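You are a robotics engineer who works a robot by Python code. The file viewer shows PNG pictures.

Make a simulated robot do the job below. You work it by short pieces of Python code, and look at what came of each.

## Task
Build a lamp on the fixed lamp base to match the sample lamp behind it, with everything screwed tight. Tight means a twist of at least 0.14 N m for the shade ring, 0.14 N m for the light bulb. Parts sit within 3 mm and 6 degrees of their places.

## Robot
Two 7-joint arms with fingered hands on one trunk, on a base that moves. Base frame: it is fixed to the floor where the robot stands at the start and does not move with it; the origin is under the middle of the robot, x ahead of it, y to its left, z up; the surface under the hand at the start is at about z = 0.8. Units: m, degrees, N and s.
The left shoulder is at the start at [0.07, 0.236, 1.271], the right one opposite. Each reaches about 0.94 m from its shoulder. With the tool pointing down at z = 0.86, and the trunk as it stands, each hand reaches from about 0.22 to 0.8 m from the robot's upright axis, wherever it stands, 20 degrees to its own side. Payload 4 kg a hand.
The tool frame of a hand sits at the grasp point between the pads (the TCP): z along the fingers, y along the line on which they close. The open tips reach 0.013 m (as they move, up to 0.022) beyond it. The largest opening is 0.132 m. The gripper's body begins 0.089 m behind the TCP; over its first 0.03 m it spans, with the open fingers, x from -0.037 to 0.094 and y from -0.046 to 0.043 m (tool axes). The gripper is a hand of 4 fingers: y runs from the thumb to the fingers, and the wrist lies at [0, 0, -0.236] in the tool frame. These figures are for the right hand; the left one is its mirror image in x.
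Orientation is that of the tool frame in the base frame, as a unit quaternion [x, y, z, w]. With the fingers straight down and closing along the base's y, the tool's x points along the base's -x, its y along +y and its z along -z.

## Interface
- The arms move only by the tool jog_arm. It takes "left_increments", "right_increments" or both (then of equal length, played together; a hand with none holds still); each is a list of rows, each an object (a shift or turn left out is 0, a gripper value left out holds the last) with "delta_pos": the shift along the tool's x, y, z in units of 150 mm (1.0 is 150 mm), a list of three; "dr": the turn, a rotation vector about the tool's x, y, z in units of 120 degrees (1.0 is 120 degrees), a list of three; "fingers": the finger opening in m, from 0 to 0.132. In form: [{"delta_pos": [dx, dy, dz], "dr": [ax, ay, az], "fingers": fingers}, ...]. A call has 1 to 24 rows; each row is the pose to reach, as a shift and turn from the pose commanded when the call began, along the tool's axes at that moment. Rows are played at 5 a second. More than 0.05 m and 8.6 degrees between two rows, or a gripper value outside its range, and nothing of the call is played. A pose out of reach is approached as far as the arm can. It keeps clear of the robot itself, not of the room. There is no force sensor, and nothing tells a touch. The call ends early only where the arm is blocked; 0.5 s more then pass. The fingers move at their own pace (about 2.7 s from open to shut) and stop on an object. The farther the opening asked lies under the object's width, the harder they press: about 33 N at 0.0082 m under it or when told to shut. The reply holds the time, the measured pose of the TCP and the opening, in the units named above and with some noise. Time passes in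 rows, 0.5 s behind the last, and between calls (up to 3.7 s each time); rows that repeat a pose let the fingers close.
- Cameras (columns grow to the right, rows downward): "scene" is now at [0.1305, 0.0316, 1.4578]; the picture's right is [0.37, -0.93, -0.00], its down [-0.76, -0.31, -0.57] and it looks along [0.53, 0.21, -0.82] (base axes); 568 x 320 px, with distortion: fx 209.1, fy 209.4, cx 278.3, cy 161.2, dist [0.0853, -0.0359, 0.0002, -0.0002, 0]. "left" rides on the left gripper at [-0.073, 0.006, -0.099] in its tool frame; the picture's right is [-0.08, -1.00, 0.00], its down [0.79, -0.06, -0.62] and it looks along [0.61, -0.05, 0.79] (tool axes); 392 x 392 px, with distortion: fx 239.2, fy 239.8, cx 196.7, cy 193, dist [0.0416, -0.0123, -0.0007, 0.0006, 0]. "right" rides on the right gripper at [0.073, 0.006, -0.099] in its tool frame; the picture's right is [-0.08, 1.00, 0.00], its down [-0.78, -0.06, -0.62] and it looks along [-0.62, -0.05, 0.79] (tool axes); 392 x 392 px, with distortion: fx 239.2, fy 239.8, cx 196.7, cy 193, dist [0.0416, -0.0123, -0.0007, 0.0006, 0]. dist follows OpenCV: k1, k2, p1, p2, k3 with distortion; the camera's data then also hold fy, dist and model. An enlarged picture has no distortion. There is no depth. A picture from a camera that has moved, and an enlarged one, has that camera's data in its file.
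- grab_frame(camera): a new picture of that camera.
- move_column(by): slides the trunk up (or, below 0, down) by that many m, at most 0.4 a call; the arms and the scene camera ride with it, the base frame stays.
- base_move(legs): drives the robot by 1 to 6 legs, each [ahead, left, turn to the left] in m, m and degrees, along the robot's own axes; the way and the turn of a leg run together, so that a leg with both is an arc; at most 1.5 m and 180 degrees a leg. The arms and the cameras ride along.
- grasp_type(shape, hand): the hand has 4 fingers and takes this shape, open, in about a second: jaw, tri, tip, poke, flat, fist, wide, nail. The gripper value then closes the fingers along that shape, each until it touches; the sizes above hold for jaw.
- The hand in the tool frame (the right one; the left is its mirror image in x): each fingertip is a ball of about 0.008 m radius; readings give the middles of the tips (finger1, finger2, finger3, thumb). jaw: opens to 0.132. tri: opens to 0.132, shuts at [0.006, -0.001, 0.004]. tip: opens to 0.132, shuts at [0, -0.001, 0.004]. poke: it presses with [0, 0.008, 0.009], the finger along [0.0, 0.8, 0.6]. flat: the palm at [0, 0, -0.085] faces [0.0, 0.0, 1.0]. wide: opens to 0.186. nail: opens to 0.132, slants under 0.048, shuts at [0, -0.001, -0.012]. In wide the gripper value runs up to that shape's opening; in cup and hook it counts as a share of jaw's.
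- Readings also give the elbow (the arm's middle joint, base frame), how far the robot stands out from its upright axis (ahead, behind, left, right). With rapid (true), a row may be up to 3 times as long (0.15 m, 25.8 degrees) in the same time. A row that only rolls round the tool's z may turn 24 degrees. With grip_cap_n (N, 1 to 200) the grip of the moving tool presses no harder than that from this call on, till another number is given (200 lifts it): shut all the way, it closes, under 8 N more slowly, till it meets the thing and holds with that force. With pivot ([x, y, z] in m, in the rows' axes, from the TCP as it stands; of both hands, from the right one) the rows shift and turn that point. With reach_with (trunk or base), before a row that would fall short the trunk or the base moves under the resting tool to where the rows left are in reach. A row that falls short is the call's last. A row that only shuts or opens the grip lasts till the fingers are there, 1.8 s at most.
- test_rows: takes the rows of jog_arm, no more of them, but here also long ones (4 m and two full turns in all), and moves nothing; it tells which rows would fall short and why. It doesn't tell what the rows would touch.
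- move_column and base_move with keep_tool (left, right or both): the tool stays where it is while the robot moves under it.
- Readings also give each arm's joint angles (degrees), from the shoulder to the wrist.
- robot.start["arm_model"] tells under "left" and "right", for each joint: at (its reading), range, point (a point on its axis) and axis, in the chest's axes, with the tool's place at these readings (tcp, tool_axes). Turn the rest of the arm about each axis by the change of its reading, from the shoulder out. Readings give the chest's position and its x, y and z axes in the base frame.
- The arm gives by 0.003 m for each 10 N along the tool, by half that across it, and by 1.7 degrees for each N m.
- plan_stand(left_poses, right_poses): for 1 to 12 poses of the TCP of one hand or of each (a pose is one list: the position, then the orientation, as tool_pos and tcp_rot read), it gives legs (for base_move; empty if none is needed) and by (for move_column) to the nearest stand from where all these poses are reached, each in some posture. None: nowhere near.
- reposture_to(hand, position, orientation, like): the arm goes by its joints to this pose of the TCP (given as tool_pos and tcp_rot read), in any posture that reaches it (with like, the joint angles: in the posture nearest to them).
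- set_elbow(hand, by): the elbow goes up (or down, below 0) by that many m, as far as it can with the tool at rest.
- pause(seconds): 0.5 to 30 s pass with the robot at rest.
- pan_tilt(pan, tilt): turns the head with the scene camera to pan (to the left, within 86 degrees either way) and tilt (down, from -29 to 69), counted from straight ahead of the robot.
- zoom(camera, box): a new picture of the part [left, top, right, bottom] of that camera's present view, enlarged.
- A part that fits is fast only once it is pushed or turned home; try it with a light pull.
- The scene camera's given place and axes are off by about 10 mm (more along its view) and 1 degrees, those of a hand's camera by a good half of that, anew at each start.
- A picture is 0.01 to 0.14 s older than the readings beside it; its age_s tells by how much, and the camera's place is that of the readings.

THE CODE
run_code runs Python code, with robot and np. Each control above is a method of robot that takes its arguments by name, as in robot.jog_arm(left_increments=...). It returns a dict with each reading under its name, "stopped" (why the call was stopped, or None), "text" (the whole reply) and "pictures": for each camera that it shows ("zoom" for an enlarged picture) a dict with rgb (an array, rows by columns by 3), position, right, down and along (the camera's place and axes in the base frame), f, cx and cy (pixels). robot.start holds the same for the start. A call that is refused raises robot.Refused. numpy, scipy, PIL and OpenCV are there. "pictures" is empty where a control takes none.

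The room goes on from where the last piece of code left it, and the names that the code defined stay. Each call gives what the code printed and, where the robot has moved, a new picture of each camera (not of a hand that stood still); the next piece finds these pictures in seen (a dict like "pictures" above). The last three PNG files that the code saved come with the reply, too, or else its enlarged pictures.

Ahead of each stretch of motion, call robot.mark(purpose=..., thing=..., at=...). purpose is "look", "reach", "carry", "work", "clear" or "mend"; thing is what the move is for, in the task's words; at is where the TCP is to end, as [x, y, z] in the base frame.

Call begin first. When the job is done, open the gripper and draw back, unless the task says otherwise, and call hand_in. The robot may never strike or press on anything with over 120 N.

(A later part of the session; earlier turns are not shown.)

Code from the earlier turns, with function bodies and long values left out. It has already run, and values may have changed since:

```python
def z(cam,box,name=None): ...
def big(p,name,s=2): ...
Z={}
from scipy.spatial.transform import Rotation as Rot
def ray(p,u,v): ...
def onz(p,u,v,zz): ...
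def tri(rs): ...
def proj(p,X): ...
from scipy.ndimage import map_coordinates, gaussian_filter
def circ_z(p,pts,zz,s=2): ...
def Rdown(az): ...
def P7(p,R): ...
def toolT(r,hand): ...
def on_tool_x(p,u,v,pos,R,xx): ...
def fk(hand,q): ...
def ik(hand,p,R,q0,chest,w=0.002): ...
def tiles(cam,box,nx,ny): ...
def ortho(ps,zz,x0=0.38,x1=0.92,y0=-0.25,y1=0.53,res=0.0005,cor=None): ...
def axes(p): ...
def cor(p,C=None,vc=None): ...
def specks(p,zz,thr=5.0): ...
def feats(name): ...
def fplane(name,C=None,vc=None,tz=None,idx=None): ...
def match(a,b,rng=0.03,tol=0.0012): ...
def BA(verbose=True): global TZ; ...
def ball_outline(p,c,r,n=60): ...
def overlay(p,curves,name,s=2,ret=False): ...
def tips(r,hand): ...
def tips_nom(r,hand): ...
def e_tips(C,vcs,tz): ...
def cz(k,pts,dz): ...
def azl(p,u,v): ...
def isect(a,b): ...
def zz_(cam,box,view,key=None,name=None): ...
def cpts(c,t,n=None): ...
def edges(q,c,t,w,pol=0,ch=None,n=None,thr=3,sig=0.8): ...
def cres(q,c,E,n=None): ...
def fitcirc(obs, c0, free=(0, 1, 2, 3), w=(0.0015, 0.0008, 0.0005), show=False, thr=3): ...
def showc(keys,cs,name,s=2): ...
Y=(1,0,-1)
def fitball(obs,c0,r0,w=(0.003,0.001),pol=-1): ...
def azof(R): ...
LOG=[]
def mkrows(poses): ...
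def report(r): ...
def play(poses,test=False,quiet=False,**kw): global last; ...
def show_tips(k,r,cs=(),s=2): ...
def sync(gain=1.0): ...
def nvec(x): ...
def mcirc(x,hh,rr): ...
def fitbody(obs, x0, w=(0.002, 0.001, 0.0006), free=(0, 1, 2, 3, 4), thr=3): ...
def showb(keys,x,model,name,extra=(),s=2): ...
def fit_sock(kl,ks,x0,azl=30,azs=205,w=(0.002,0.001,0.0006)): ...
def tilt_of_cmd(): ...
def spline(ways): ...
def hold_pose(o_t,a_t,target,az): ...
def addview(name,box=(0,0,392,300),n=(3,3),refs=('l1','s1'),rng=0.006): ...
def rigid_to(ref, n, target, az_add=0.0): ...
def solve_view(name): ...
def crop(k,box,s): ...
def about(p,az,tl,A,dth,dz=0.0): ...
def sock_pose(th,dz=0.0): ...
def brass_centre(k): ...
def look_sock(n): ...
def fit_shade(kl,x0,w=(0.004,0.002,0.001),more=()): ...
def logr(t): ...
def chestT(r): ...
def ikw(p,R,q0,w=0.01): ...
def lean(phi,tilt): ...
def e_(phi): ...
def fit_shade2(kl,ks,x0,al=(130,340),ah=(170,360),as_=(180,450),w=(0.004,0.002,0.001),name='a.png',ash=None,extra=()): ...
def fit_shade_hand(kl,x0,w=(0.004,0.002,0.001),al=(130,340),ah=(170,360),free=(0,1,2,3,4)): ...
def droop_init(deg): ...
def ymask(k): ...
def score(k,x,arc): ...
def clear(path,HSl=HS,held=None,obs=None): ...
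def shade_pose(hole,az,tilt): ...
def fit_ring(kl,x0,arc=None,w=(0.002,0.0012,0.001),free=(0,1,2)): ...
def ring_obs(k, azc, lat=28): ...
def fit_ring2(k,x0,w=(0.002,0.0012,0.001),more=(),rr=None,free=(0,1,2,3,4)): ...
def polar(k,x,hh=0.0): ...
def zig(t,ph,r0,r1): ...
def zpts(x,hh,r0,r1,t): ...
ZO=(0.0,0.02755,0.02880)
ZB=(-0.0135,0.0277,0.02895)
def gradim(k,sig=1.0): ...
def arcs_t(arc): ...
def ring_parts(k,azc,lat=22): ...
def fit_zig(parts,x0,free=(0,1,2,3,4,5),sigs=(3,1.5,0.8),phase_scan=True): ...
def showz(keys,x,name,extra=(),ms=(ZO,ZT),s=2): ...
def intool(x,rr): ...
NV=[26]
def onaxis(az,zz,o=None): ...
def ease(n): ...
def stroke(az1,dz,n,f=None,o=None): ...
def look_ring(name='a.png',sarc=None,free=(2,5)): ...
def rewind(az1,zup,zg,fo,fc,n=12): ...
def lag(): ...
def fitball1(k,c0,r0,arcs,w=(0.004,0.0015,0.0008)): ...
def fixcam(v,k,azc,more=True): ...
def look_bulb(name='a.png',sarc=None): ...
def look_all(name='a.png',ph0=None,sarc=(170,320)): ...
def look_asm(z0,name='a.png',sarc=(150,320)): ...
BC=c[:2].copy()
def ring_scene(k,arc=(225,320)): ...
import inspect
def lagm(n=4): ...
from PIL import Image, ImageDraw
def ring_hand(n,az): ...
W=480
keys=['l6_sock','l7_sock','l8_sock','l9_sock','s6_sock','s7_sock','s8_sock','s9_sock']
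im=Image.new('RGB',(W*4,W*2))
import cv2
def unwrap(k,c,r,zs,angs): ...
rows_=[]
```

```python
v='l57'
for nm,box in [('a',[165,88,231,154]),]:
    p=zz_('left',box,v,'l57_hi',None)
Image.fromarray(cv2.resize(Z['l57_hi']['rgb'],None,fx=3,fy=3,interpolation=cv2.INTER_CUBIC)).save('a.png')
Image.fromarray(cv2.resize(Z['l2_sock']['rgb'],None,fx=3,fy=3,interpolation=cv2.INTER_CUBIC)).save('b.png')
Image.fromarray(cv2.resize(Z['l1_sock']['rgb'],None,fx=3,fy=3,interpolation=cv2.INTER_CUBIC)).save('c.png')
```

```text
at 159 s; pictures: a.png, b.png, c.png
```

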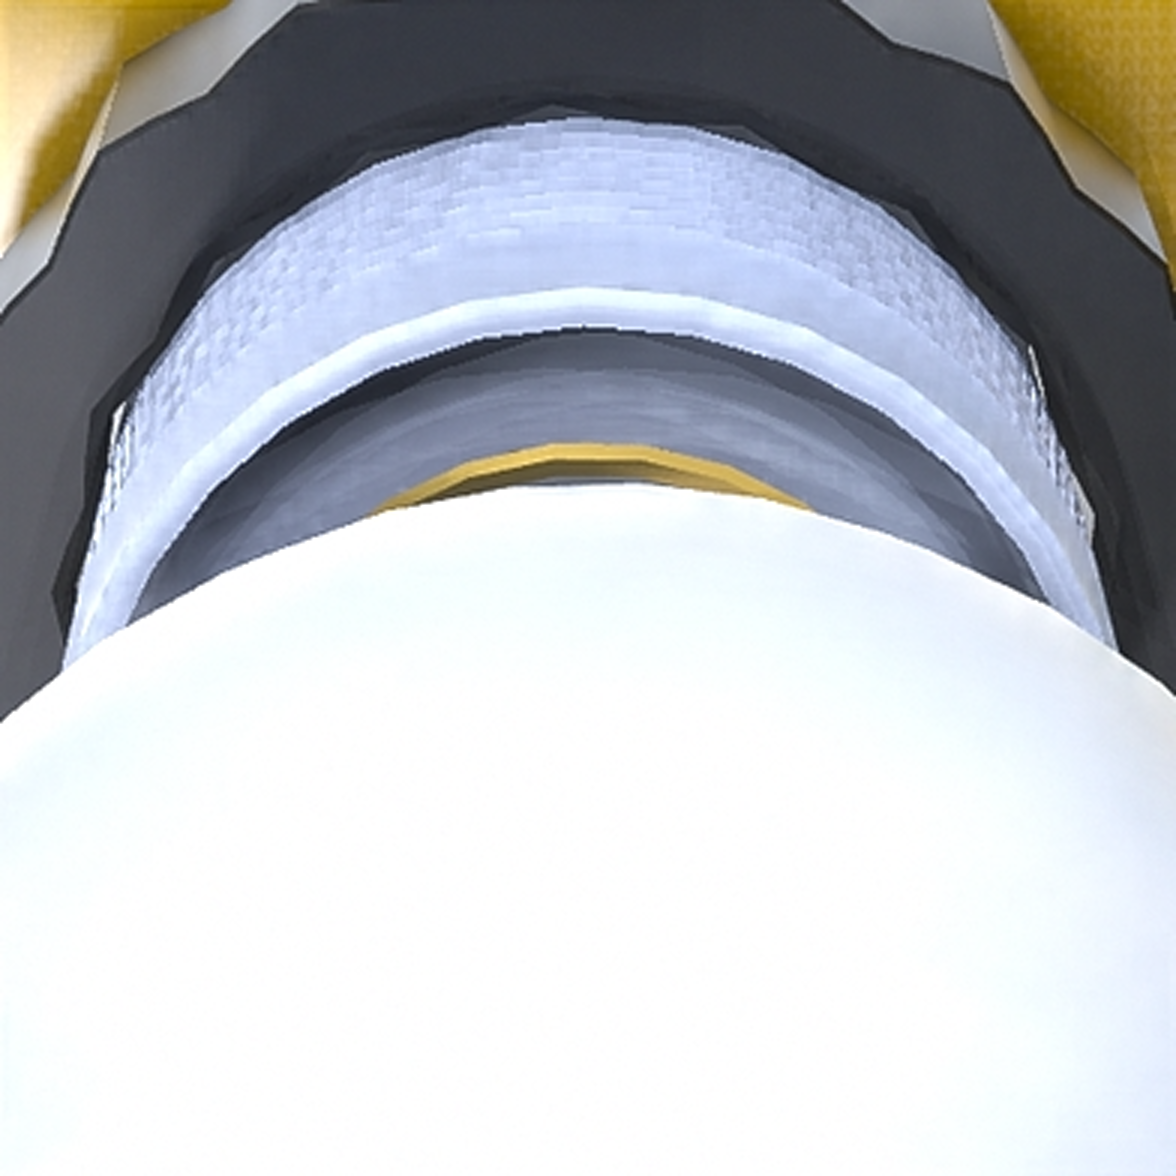

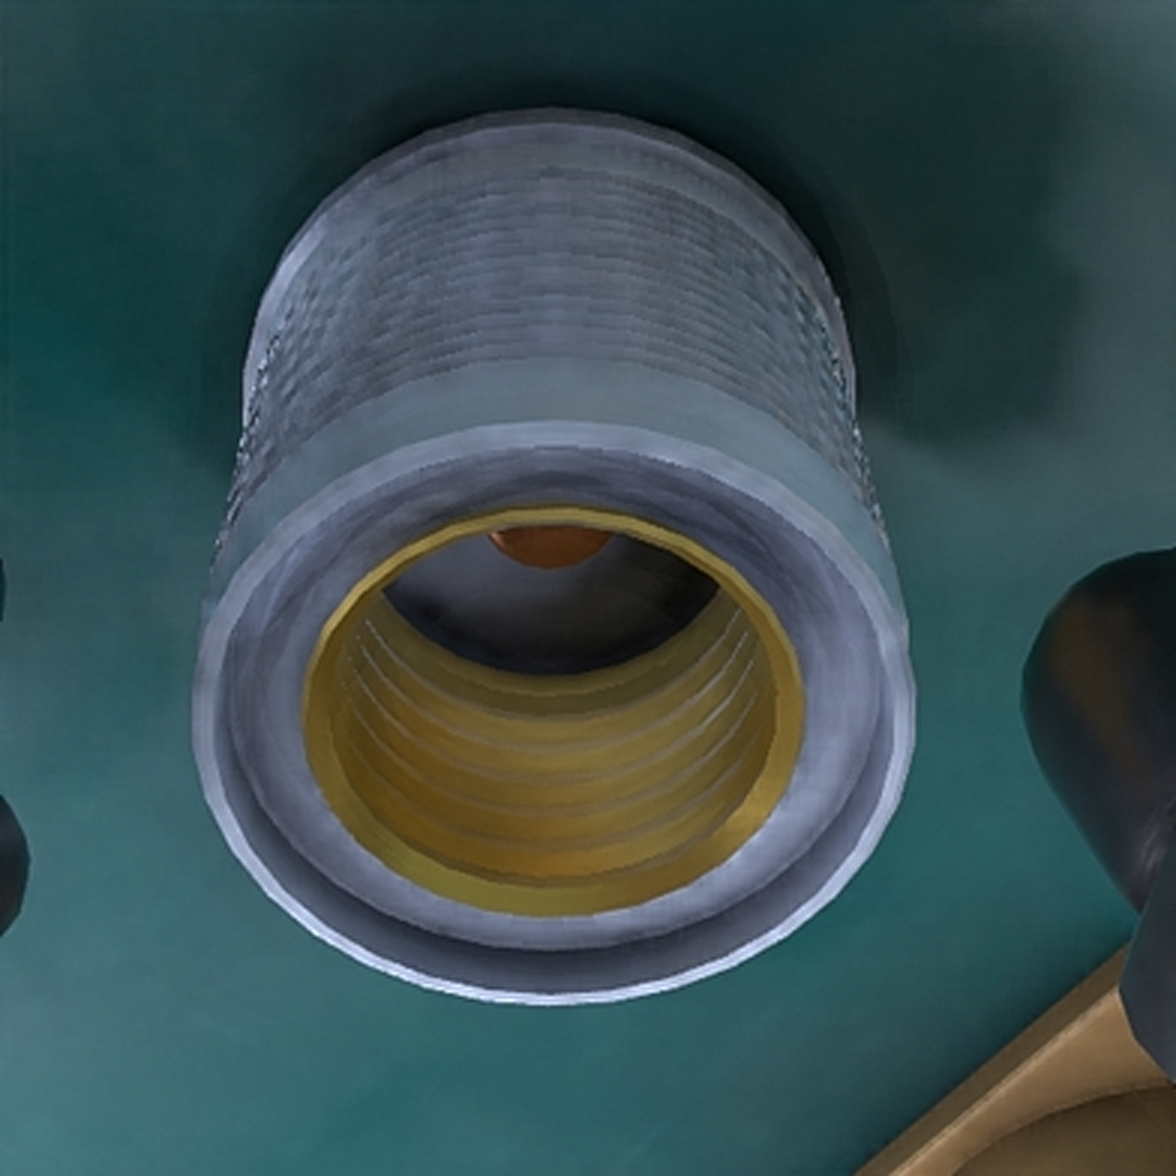

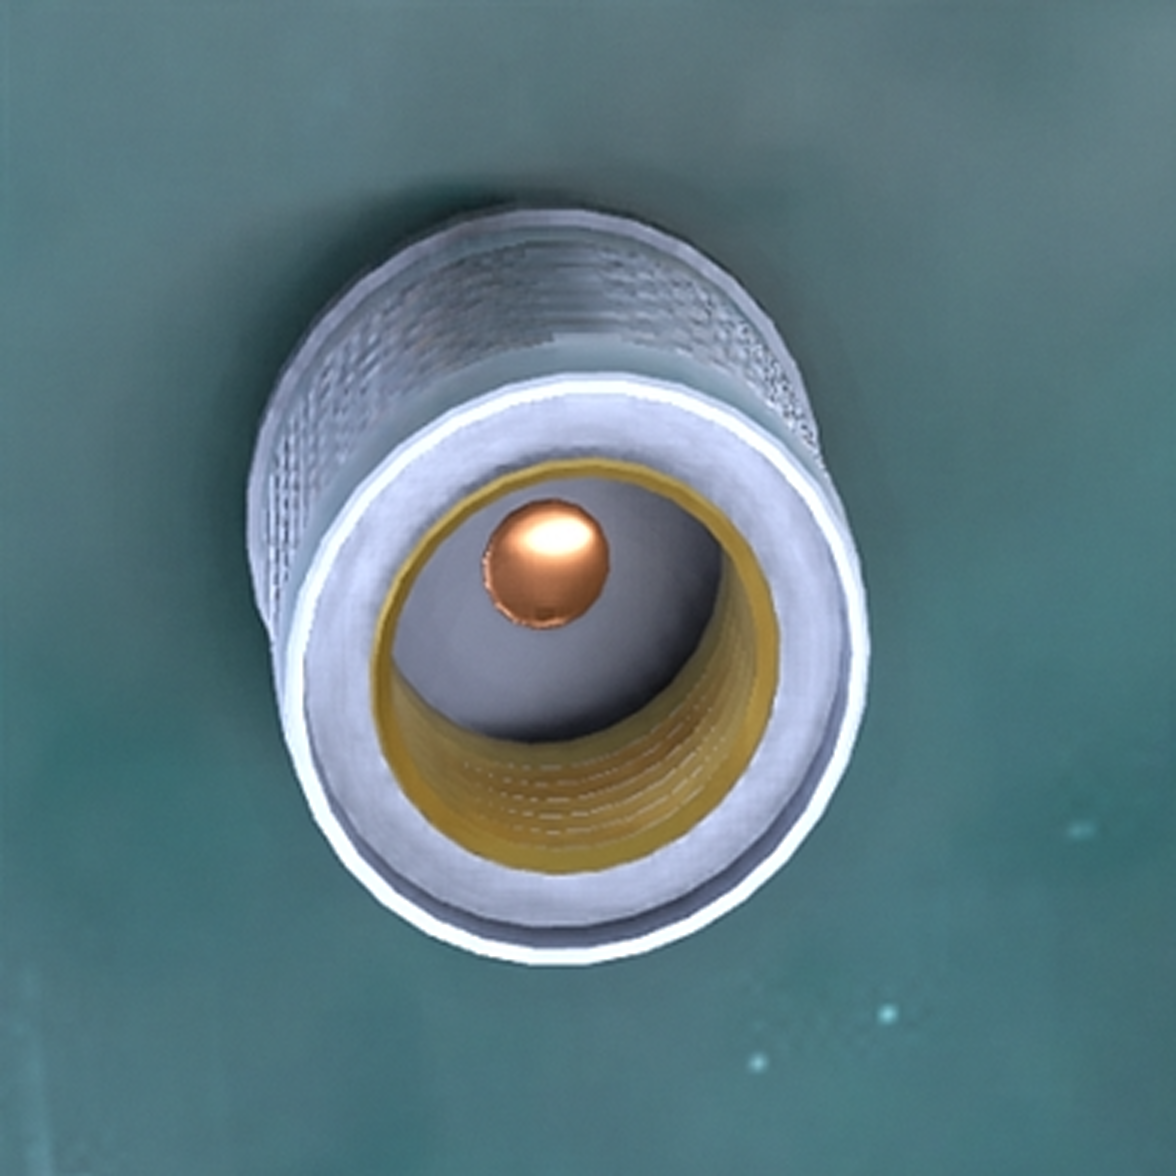

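```python
from scipy.ndimage import gaussian_filter1d
def edge_r(k,c,zz,r0,r1,angs,sign):
    q=cor(Z[k]); rs=np.arange(r0,r1,0.00002); A,Rr=np.meshgrid(np.radians(angs),rs)
    P=np.c_[c[0]+(Rr*np.cos(A)).ravel(),c[1]+(Rr*np.sin(A)).ravel(),np.full(A.size,zz)]
    uv=proj(q,P); g=Z[k]['rgb'].astype(float).mean(-1)
    I=map_coordinates(g,uv.T[::-1],order=3,mode='nearest').reshape(A.shape)
    D=sign*gaussian_filter1d(I,6,axis=0,order=1)
    i=D.argmax(0); out=[]
    for j,ii in enumerate(i):
        lo,hi=max(ii-15,0),min(ii+16,len(rs)); w=np.clip(D[lo:hi,j],0,None)**2; out.append((w*rs[lo:hi]).sum()/max(w.sum(),1e-9))
    return np.array(out),D.max(0)
def harm(angs,r,N):
    a=np.radians(angs); t=(a-a.mean())/(np.ptp(a)/2)
    B=np.c_[np.vander(t,7),np.cos(N*a),np.sin(N*a)]
    w=np.ones(len(a))
    for it in range(4):
        co=np.linalg.lstsq(B*w[:,None],r*w,rcond=None)[0]; e=r-B@co; s=1.48*np.median(np.abs(e))+1e-7; w=1/np.sqrt(1+(e/(2*s))**2)
    amp=np.hypot(*co[-2:]); ph=np.degrees(np.arctan2(co[-1],co[-2]))/N%(360/N)
    return round(amp*1e6,1),round(ph,2),round(s*1e6,1)
k='l57_hi'; q=cor(Z[k]); d=q['position'][:2]-BC; azc=np.degrees(np.arctan2(d[1],d[0]))
angs=np.arange(azc-55,azc+55,0.25)
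r_,g_=edge_r(k,BC+np.array([-0.1,0.8])/1000,0.8676,0.0185,0.0212,angs,1)
print(r_.mean(),r_.std())
for N in (20,24,26,28,30,32,36,40,48): print(N,harm(angs,r_,N))
```

```text
0.019973606709038454 4.4370887936920216e-05
20 (np.float64(5.3), np.float64(5.68), np.float64(39.1))
24 (np.float64(7.4), np.float64(1.17), np.float64(37.4))
26 (np.float64(6.2), np.float64(5.81), np.float64(38.8))
28 (np.float64(6.7), np.float64(0.09), np.float64(39.0))
30 (np.float64(21.8), np.float64(1.02), np.float64(34.6))
32 (np.float64(40.4), np.float64(8.4), np.float64(23.6))
36 (np.float64(11.5), np.float64(5.81), np.float64(38.5))
40 (np.float64(4.6), np.float64(3.61), np.float64(38.1))
48 (np.float64(1.5), np.float64(7.05), np.float64(39.2))
at 159 s; pictures: none, as the robot has not moved
```

```python
def sockphase(k,c,zz,half=55):
    q=cor(Z[k]); d=q['position'][:2]-BC; azc=np.degrees(np.arctan2(d[1],d[0]))
    angs=np.arange(azc-half,azc+half,0.25)
    r_,g_=edge_r(k,c,zz,0.0183,0.0214,angs,1)
    return round(azc%360,1),round(r_.mean()*1000,2),harm(angs,r_,32)
for n in range(26,36):
    print(n,sockphase('l%d_ring'%n,BC,0.8672))
info={45:(0.8698,3.5),46:(0.875,12.1),47:(0.8743,9.2),48:(0.8673,9.5),49:(0.8673,9.4),50:(0.8672,9.5),51:(0.8673,8.5),52:(0.8672,9.3),53:(0.8673,8.8),54:(0.8673,8.8),55:(0.8672,5.1),56:(0.8672,4.8),57:(0.8676,3.8)}
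offs={45:(-0.26,0.23),46:(-1.02,-1.42),47:(-0.67,-0.5),48:(-0.27,-0.52),49:(-0.28,-0.68),50:(-0.03,-0.53),51:(-0.04,-0.1),52:(-0.1,-0.33),53:(0.06,-0.06),54:(0.04,-0.14),55:(-0.47,0.48),56:(-0.46,0.51),57:(-0.1,0.8)}
for n,(zz,ph) in info.items():
    print(n,'ring',ph,sockphase('l%d_z'%n,BC+np.array(offs[n])/1000,zz))
```

```text
26 (np.float64(281.2), np.float64(19.96), (np.float64(202.9), np.float64(0.03), np.float64(399.5)))
27 (np.float64(281.0), np.float64(19.42), (np.float64(36.1), np.float64(3.33), np.float64(49.6)))
28 (np.float64(280.7), np.float64(19.37), (np.float64(22.8), np.float64(3.48), np.float64(46.8)))
29 (np.float64(42.1), np.float64(19.88), (np.float64(25.4), np.float64(3.48), np.float64(48.3)))
30 (np.float64(284.2), np.float64(19.41), (np.float64(31.1), np.float64(4.13), np.float64(51.7)))
31 (np.float64(40.0), np.float64(19.88), (np.float64(43.6), np.float64(3.35), np.float64(45.3)))
32 (np.float64(39.6), np.float64(19.89), (np.float64(38.1), np.float64(3.25), np.float64(52.4)))
33 (np.float64(40.1), np.float64(19.82), (np.float64(36.2), np.float64(2.16), np.float64(56.8)))
34 (np.float64(164.2), np.float64(19.33), (np.float64(23.4), np.float64(2.45), np.float64(41.2)))
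35 (np.float64(150.0), np.float64(19.44), (np.float64(21.3), np.float64(2.89), np.float64(43.8)))
45 ring 3.5 (np.float64(330.7), np.float64(20.11), (np.float64(39.5), np.float64(7.16), np.float64(36.0)))
46 ring 12.1 (np.float64(337.6), np.float64(20.29), (np.float64(32.5), np.float64(7.67), np.float64(42.9)))
47 ring 9.2 (np.float64(331.3), np.float64(20.21), (np.float64(34.7), np.float64(3.83), np.float64(41.5)))
48 ring 9.5 (np.float64(329.1), np.float64(20.1), (np.float64(47.6), np.float64(2.58), np.float64(38.5)))
49 ring 9.4 (np.float64(280.1), np.float64(19.99), (np.float64(48.0), np.float64(2.51), np.float64(40.9)))
50 ring 9.5 (np.float64(281.1), np.float64(20.03), (np.float64(41.9), np.float64(3.47), np.float64(40.5)))
51 ring 8.5 (np.float64(334.1), np.float64(20.25), (np.float64(34.5), np.float64(1.9), np.float64(38.0)))
52 ring 9.3 (np.float64(333.9), np.float64(20.05), (np.float64(37.6), np.float64(1.9), np.float64(36.3)))
53 ring 8.8 (np.float64(166.0), np.float64(19.95), (np.float64(45.6), np.float64(2.34), np.float64(45.9)))
54 ring 8.8 (np.float64(145.3), np.float64(19.93), (np.float64(42.7), np.float64(1.88), np.float64(40.8)))
55 ring 5.1 (np.float64(120.3), np.float64(20.03), (np.float64(48.0), np.float64(9.54), np.float64(42.6)))
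56 ring 4.8 (np.float64(120.5), np.float64(20.0), (np.float64(28.2), np.float64(9.32), np.float64(37.6)))
57 ring 3.8 (np.float64(120.0), np.float64(20.03), (np.float64(33.6), np.float64(8.65), np.float64(44.0)))
at 159 s; pictures: none, as the robot has not moved
```

```python
robot.mark(purpose='mend',thing='socket',at=[0.5296,0.2368,0.9240])
AX=np.array([0.5310,0.2377])
r=play([(onaxis(208,0.9244),208,0.036),(onaxis(210.8,0.9240),210.8,0.036)],grip_cap_n=16)
print('lag',lag())
out=look_asm([0.8472,0.849],sarc=(170,280))
ring_hand(NV[0]-1,210.8)
print(sockphase('l%d_z'%(NV[0]-1),out[1][:2],out[1][2]))
```

```text
t 159.6 stopped None pos [0.5307 0.2384 0.9244] err mm [1.1 1.5 0.4] az 210.92 rot err [0.06 0.1  0.12] gap 0.045
  q [79.6, 74.7, -88.9, 128.3, -84.9, -7.7, 4.1] elbow [0.389, 0.4758, 1.2692] chest [0.1068, -0.043, 1.291] 
  tips [[-0.0232, 0.0934, -0.0047], [0.0003, 0.0288, 0.0063], [0.0229, 0.0944, -0.0051], [0.0002, -0.0333, 0.0033]]
lag -0.01
l58 [-0.8   1.18  0.53 -0.08  0.05  0.09] rms 0.58
shade [0.5308 0.2371 0.8613] [-0.127  -0.0261] [(76, 0.03), (67, 0.1)]
ring [0.5309 0.2381 0.8473 8.2958] 50.51
socket top [0.531  0.2381 0.8673] [(20, 0.09), (44, 0.04)]
bulb [0.531  0.238  0.9091] (111, 0.09) over socket 41.8 in tool [-0.0008 -0.0007  0.0156] true-cmd [1.1 0.  0.7]
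tilt [ 0.0985 -0.1121] foot [0.5308 0.2381 0.8241] foot off [-0.4  0. ]
58 [-0.41 -0.03] 8.02 53.64
(np.float64(126.4), np.float64(19.99), (np.float64(33.0), np.float64(1.33), np.float64(38.8)))
at 160 s; pictures: scene, left, a.png
```

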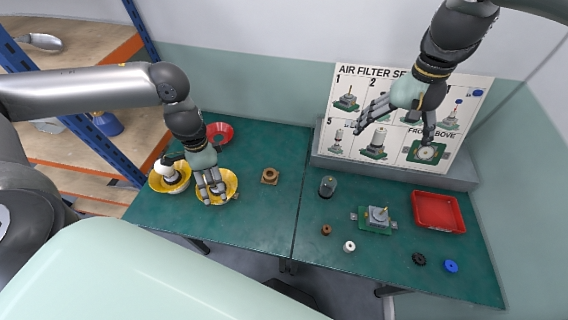

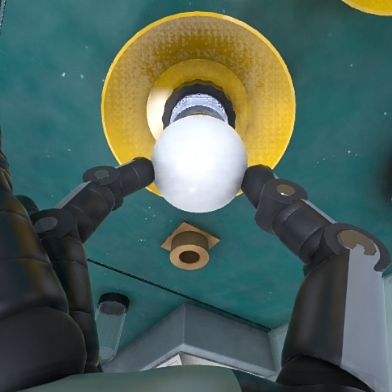

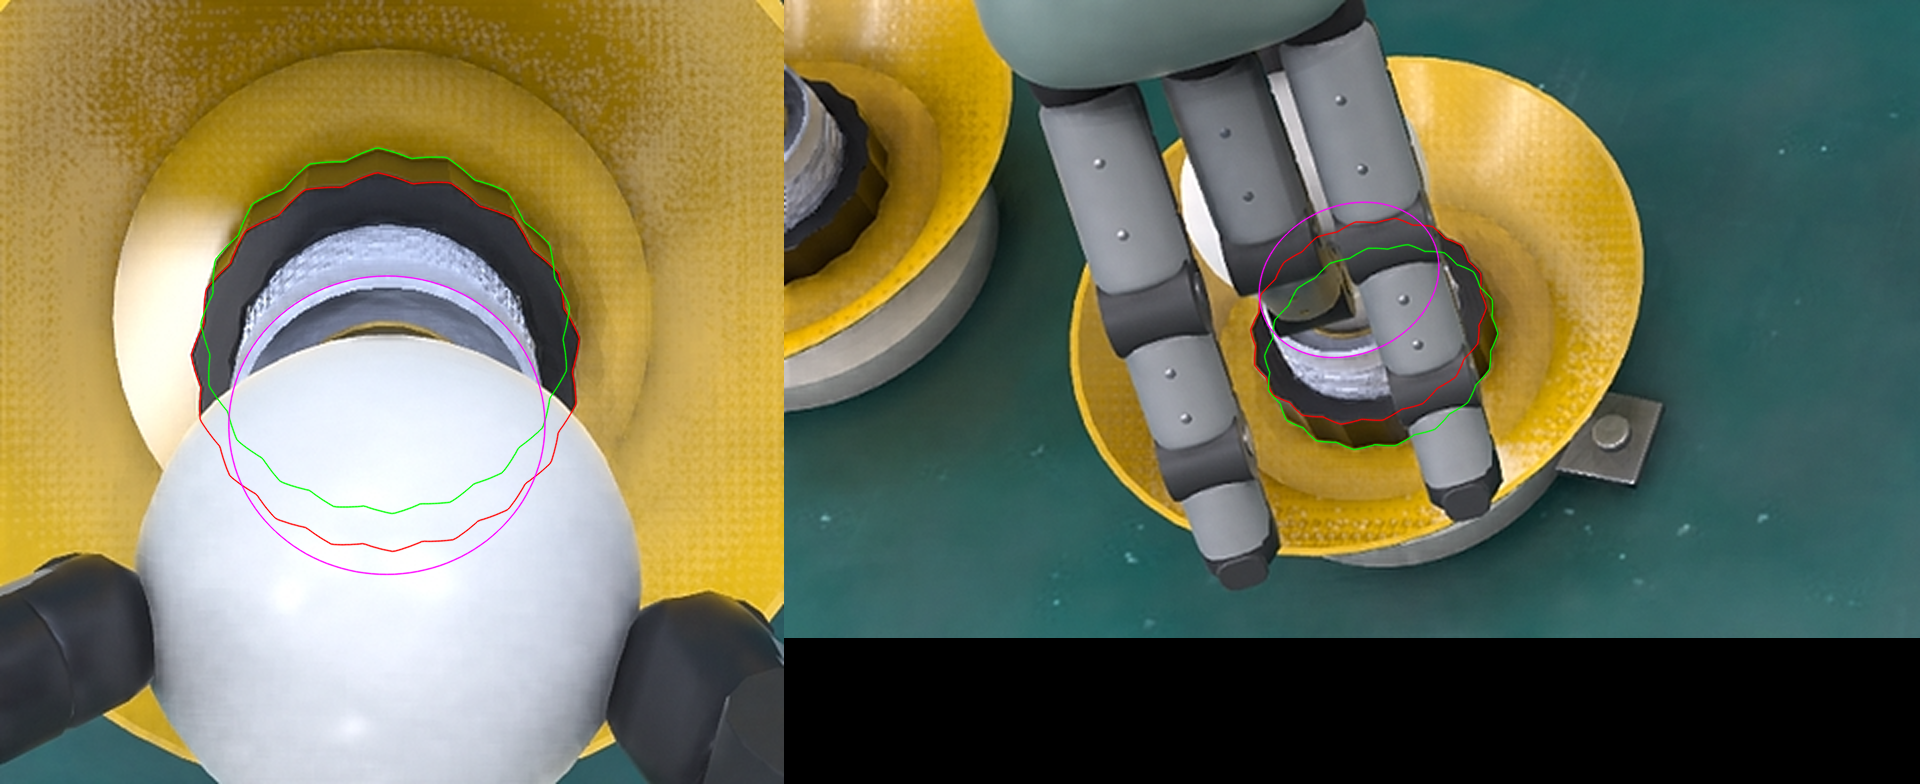

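```python
robot.mark(purpose='mend',thing='socket',at=[0.5299,0.2370,0.9145])
AX=np.array([0.5313,0.2379])
r=play([(onaxis(212.2,0.9235),212.2,0.036),(onaxis(212.2,0.920),212.2,0.036),(onaxis(212.2,0.9165),212.2,0.036),(onaxis(212.2,0.9145),212.2,0.036)],grip_cap_n=16)
print('lag',lag())
out=look_asm([0.8472],sarc=(170,280))
ring_hand(NV[0]-1,212.2)
print(sockphase('l%d_z'%(NV[0]-1),out[1][:2],out[1][2]))
```

```text
t 160.7 stopped None pos [0.5314 0.2365 0.92  ] err mm [ 1.5 -0.5  5.5] az 212.26 rot err [ 0.04 -0.16  0.06] gap 0.0473
  q [78.9, 74.7, -88.9, 128.0, -84.2, -8.5, 5.1] elbow [0.3877, 0.4768, 1.2718] chest [0.1039, -0.0442, 1.2916] 
  tips [[-0.0232, 0.0934, -0.0047], [0.0, 0.0302, 0.0042], [0.0229, 0.0944, -0.0051], [0.0002, -0.0333, 0.0033]]
lag -0.06
l59 [-0.01  0.59  0.48  0.02  0.05  0.04] rms 0.48
shade [0.5308 0.2371 0.8612] [-0.118  0.036] [(74, 0.01), (67, 0.01)]
ring [0.5311 0.238  0.8477 8.7453] 51.58
socket top [0.5314 0.2378 0.8672] [(23, 0.01), (44, 0.03)]
bulb [0.5315 0.2376 0.9091] (113, 0.09) over socket 41.8 in tool [-0.0017 -0.0006  0.0109] true-cmd [ 1.9 -1.2  5.5]
tilt [ 0.4477 -0.3054] foot [0.5309 0.2381 0.8245] foot off [-0.4 -0. ]
59 [-0.08 -0.24] 8.75 54.26
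(np.float64(128.0), np.float64(19.98), (np.float64(31.8), np.float64(2.36), np.float64(46.0)))
at 161 s; pictures: scene, a.png
```

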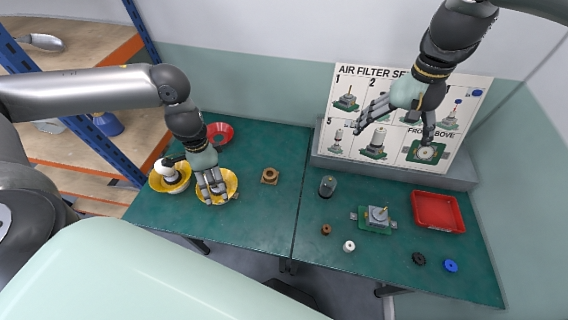

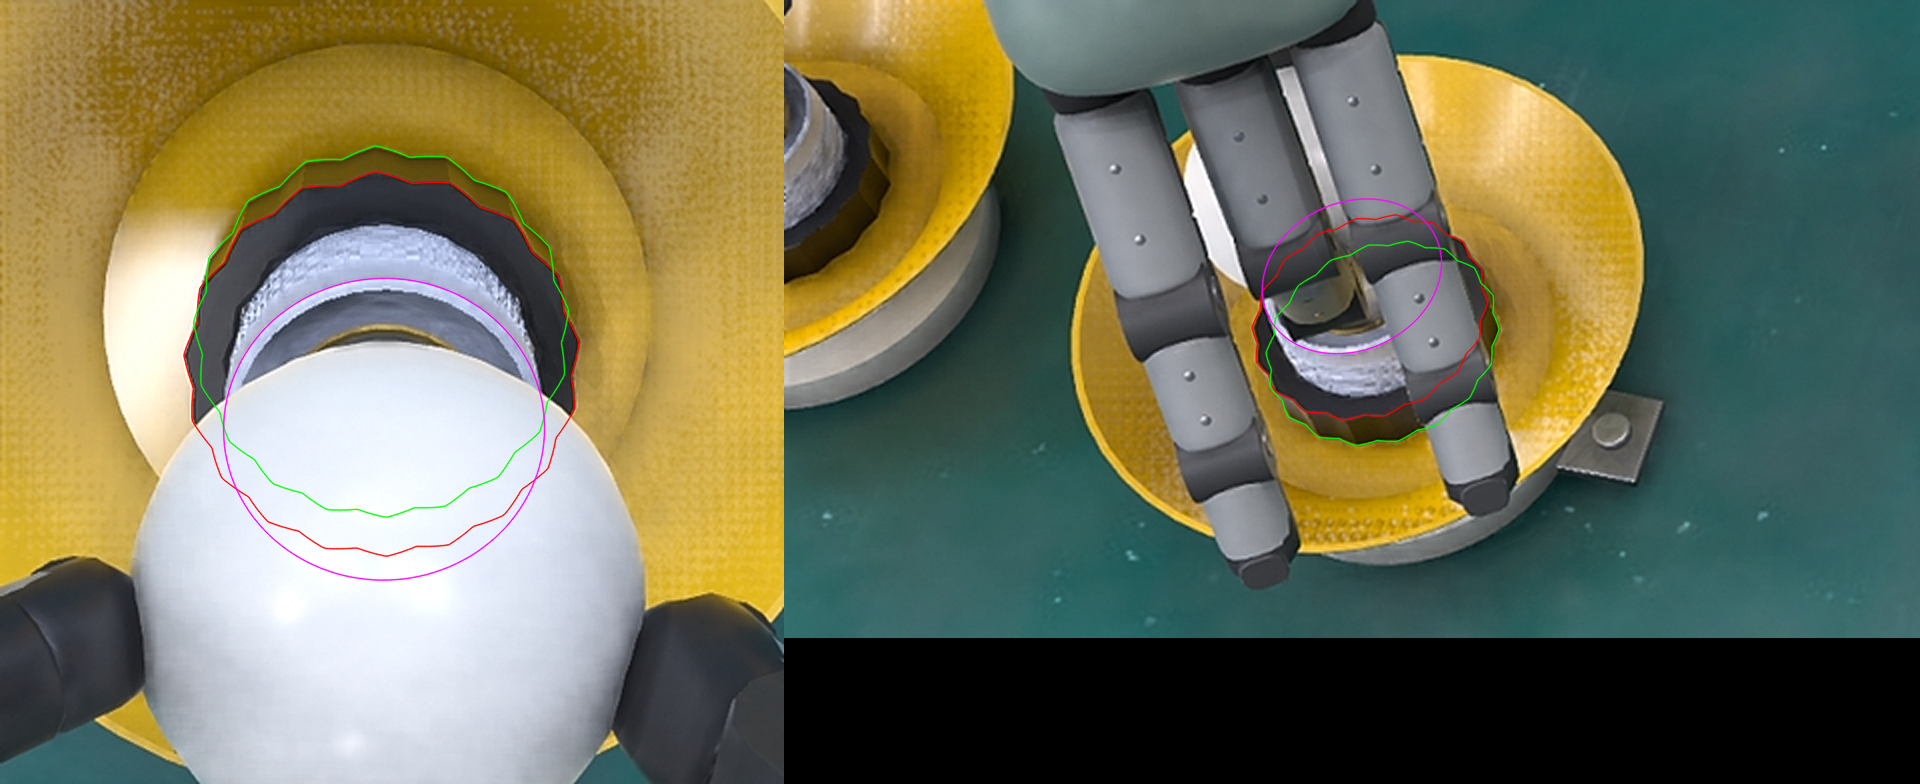

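```python
robot.mark(purpose='mend',thing='socket',at=[0.5296,0.2368,0.9270])
AX=np.array([0.5310,0.2378])
r=play([(onaxis(212.2,0.9205),212.2,0.036),(onaxis(212.2,0.925),212.2,0.036),(onaxis(212.2,0.927),212.2,0.036)],grip_cap_n=16)
print('lag',lag())
out=look_asm([0.8472,0.8495],sarc=(170,280))
ring_hand(NV[0]-1,212.2)
print(sockphase('l%d_z'%(NV[0]-1),out[1][:2],out[1][2]))
```

```text
t 161.6 stopped None pos [0.5305 0.2371 0.926 ] err mm [ 0.9  0.2 -1. ] az 212.1 rot err [ 0.06  0.1  -0.1 ] gap 0.0435
  q [80.5, 74.9, -89.4, 128.7, -84.8, -7.4, 5.7] elbow [0.3852, 0.4766, 1.2704] chest [0.1061, -0.0423, 1.2898] 
  tips [[-0.0232, 0.0934, -0.0047], [0.0002, 0.0266, 0.0049], [0.0229, 0.0944, -0.0051], [-0.0003, -0.0315, 0.0022]]
lag -0.17
l60 [-1.33  0.43  0.28  0.04  0.05 -0.14] rms 0.47
shade [0.5308 0.2371 0.8613] [-0.1018 -0.0018] [(76, 0.01), (67, 0.09)]
ring [0.5312 0.2384 0.8475 6.6373] 50.74
socket top [0.5312 0.2384 0.8674] [(21, 0.11), (42, 0.03)]
bulb [0.5312 0.2382 0.9091] (111, 0.09) over socket 41.7 in tool [-0.0012 -0.0025  0.0169] true-cmd [ 0.1 -1.  -1. ]
tilt [-0.0027 -0.1331] foot [0.5312 0.2384 0.8243] foot off [-0.1  0.3]
60 [-0.01  0.23] 6.67 55.15
(np.float64(128.1), np.float64(19.99), (np.float64(40.4), np.float64(0.47), np.float64(38.5)))
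at 162 s; pictures: scene, left, a.png
```

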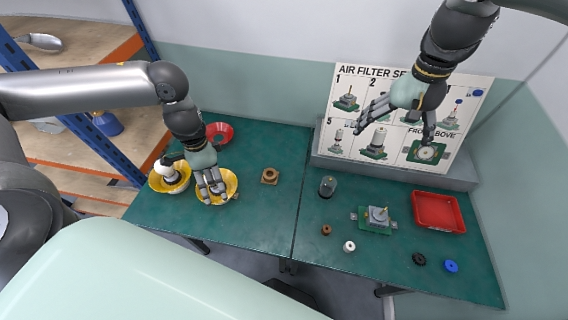

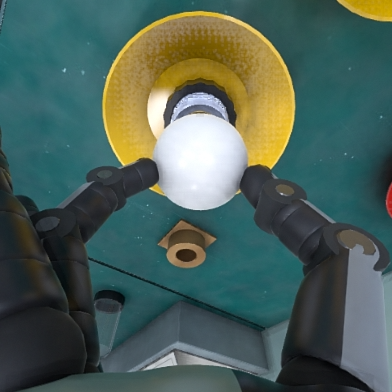

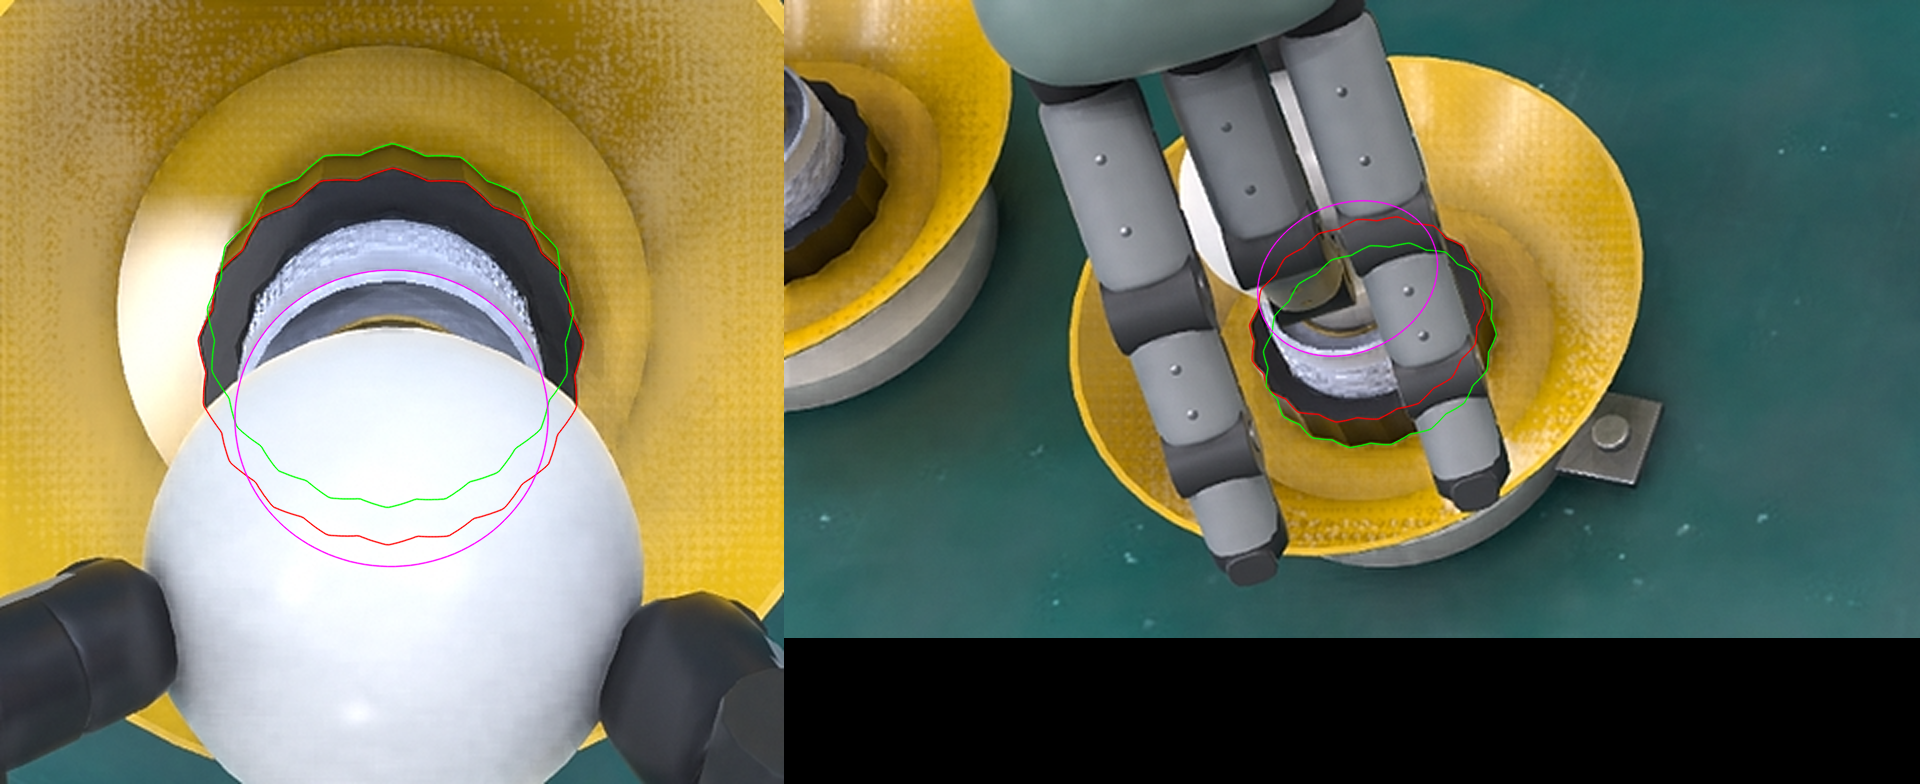

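```python
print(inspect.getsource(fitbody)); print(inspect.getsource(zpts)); print(ZO,ZB); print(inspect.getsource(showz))
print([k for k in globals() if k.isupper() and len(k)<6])
W=640
im=Image.new('RGB',(W*3,W))
for i,k in enumerate(['l1_samp','s1_samp','l_samp']):
    a=Image.fromarray(Z[k]['rgb']); w,h=a.size
    if w>h: a=a.crop(((w-h)//2,0,(w+h)//2,h))
    im.paste(a.resize((W,W),Image.BICUBIC),(i*W,0))
im.save('a.png')
```

```text
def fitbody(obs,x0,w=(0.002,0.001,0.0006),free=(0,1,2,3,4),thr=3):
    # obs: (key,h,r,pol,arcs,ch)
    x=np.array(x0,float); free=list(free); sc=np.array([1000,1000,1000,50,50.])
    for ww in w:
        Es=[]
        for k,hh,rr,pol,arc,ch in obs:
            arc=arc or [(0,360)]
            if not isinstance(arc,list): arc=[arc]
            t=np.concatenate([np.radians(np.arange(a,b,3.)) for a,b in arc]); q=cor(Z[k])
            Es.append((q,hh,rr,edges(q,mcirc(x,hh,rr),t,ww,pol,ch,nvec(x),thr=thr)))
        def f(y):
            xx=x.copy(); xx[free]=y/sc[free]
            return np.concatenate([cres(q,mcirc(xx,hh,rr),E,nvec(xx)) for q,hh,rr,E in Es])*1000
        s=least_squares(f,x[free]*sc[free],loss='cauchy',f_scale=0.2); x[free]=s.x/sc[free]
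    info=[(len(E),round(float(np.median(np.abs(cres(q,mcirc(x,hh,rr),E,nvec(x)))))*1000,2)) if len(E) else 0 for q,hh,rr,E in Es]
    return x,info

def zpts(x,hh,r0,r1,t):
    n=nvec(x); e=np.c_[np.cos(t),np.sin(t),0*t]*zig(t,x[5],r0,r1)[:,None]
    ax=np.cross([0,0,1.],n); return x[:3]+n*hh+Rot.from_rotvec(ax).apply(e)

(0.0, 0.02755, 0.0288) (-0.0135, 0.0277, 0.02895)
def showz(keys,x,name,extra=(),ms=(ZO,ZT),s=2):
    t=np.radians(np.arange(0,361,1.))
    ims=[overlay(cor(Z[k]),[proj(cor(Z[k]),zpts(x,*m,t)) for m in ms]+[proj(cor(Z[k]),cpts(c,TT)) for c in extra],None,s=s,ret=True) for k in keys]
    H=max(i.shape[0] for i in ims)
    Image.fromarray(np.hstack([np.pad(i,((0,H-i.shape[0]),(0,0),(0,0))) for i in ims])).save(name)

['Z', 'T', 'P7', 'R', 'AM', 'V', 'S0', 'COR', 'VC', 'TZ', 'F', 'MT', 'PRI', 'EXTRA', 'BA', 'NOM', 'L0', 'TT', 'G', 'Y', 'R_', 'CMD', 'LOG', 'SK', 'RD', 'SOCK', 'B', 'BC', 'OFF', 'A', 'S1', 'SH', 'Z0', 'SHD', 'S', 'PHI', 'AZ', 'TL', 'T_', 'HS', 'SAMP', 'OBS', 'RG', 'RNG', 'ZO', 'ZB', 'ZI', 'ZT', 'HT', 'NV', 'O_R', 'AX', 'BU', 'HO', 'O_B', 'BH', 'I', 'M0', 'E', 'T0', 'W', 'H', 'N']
at 162 s; pictures: a.png
```

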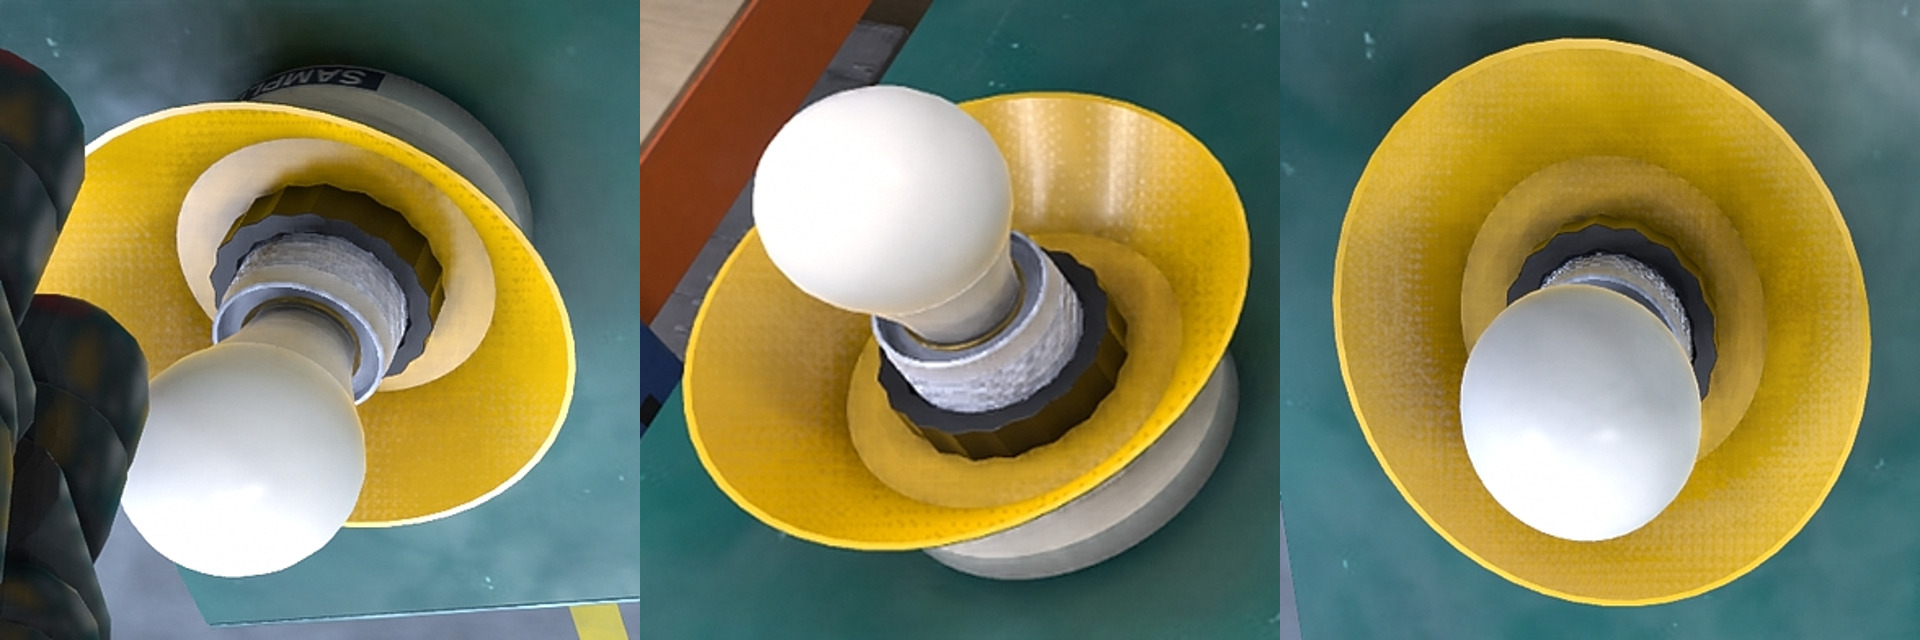

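```python
SC=np.array([0.539,0.409])
ks=['l1_samp','s1_samp','l_samp','s_samp']
az_={}
for k in ks:
    q=cor(Z[k]); d=q['position'][:2]-SC; az_[k]=np.degrees(np.arctan2(d[1],d[0])); print(k,az_[k],q['position'])
x_,i=fitbody([(k,0,0.0687,-1,(az_[k]-60,az_[k]+60) if k=='l1_samp' else (az_[k]-100,az_[k]+100),Y) for k in ks],np.r_[SC,0.8612,0,0],w=(0.004,0.002,0.001),free=(0,1,2)); print('shade',x_[:3],i)
parts=[]
for k in ks: parts+=[(k,ZO,(az_[k]-80,az_[k]+80)),(k,ZB,(az_[k]-45,az_[k]+45))]
xs,s2=fit_zig(parts,np.r_[x_[:2],0.8470,0,0,5],free=(0,1,2,5),sigs=(2.5,1.2,0.7)); print('ring',xs,s2)
xk,i=fitbody([(k,0,0.0214,-1,(az_[k]-70,az_[k]+70),None) for k in ks],np.r_[xs[:2],0.8672,0,0],w=(0.0012,0.0006),free=(0,1,2)); print('socket',xk,i)
xs2,s2=fit_zig(parts,np.r_[xk[:2],0.8470,0,0,xs[5]],free=(2,5),sigs=(1.2,0.7),phase_scan=False); print('ring on socket axis',xs2,s2)
showz(['l1_samp','s1_samp'],xs,'a.png',extra=[np.r_[xk[:3],0.0214]],ms=(ZO,ZB))
for k in ks:
    q=cor(Z[k]); angs=np.arange(az_[k]-55,az_[k]+55,0.25)
    r_,g_=edge_r(k,xk[:2],xk[2],0.0183,0.0214,angs,1); print(k,harm(angs,r_,32))
```

```text
l1_samp -37.89161688855956 [0.792  0.2121 1.2092]
s1_samp -123.89757849274434 [ 0.2369 -0.0406  1.465 ]
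l_samp -20.868674351844806 [0.6344 0.3726 1.2095]
s_samp -136.82686568191298 [0.1316 0.0268 1.4648]
shade [0.5389 0.4084 0.8607] [(40, 0.01), (67, 0.0), (67, 0.04), (67, 0.13)]
ring [0.5388 0.4084 0.8469 0.     0.     7.9508] 60.85
socket [0.5385 0.4084 0.8673 0.     0.    ] [(47, 0.21), (46, 0.15), (37, 0.2), (44, 0.14)]
ring on socket axis [0.5385 0.4084 0.8469 0.     0.     8.4346] 59.64
l1_samp (np.float64(34.6), np.float64(8.95), np.float64(64.1))
s1_samp (np.float64(34.8), np.float64(9.73), np.float64(62.0))
l_samp (np.float64(58.9), np.float64(7.79), np.float64(101.0))
s_samp (np.float64(63.5), np.float64(7.15), np.float64(119.7))
at 162 s; pictures: a.png
```

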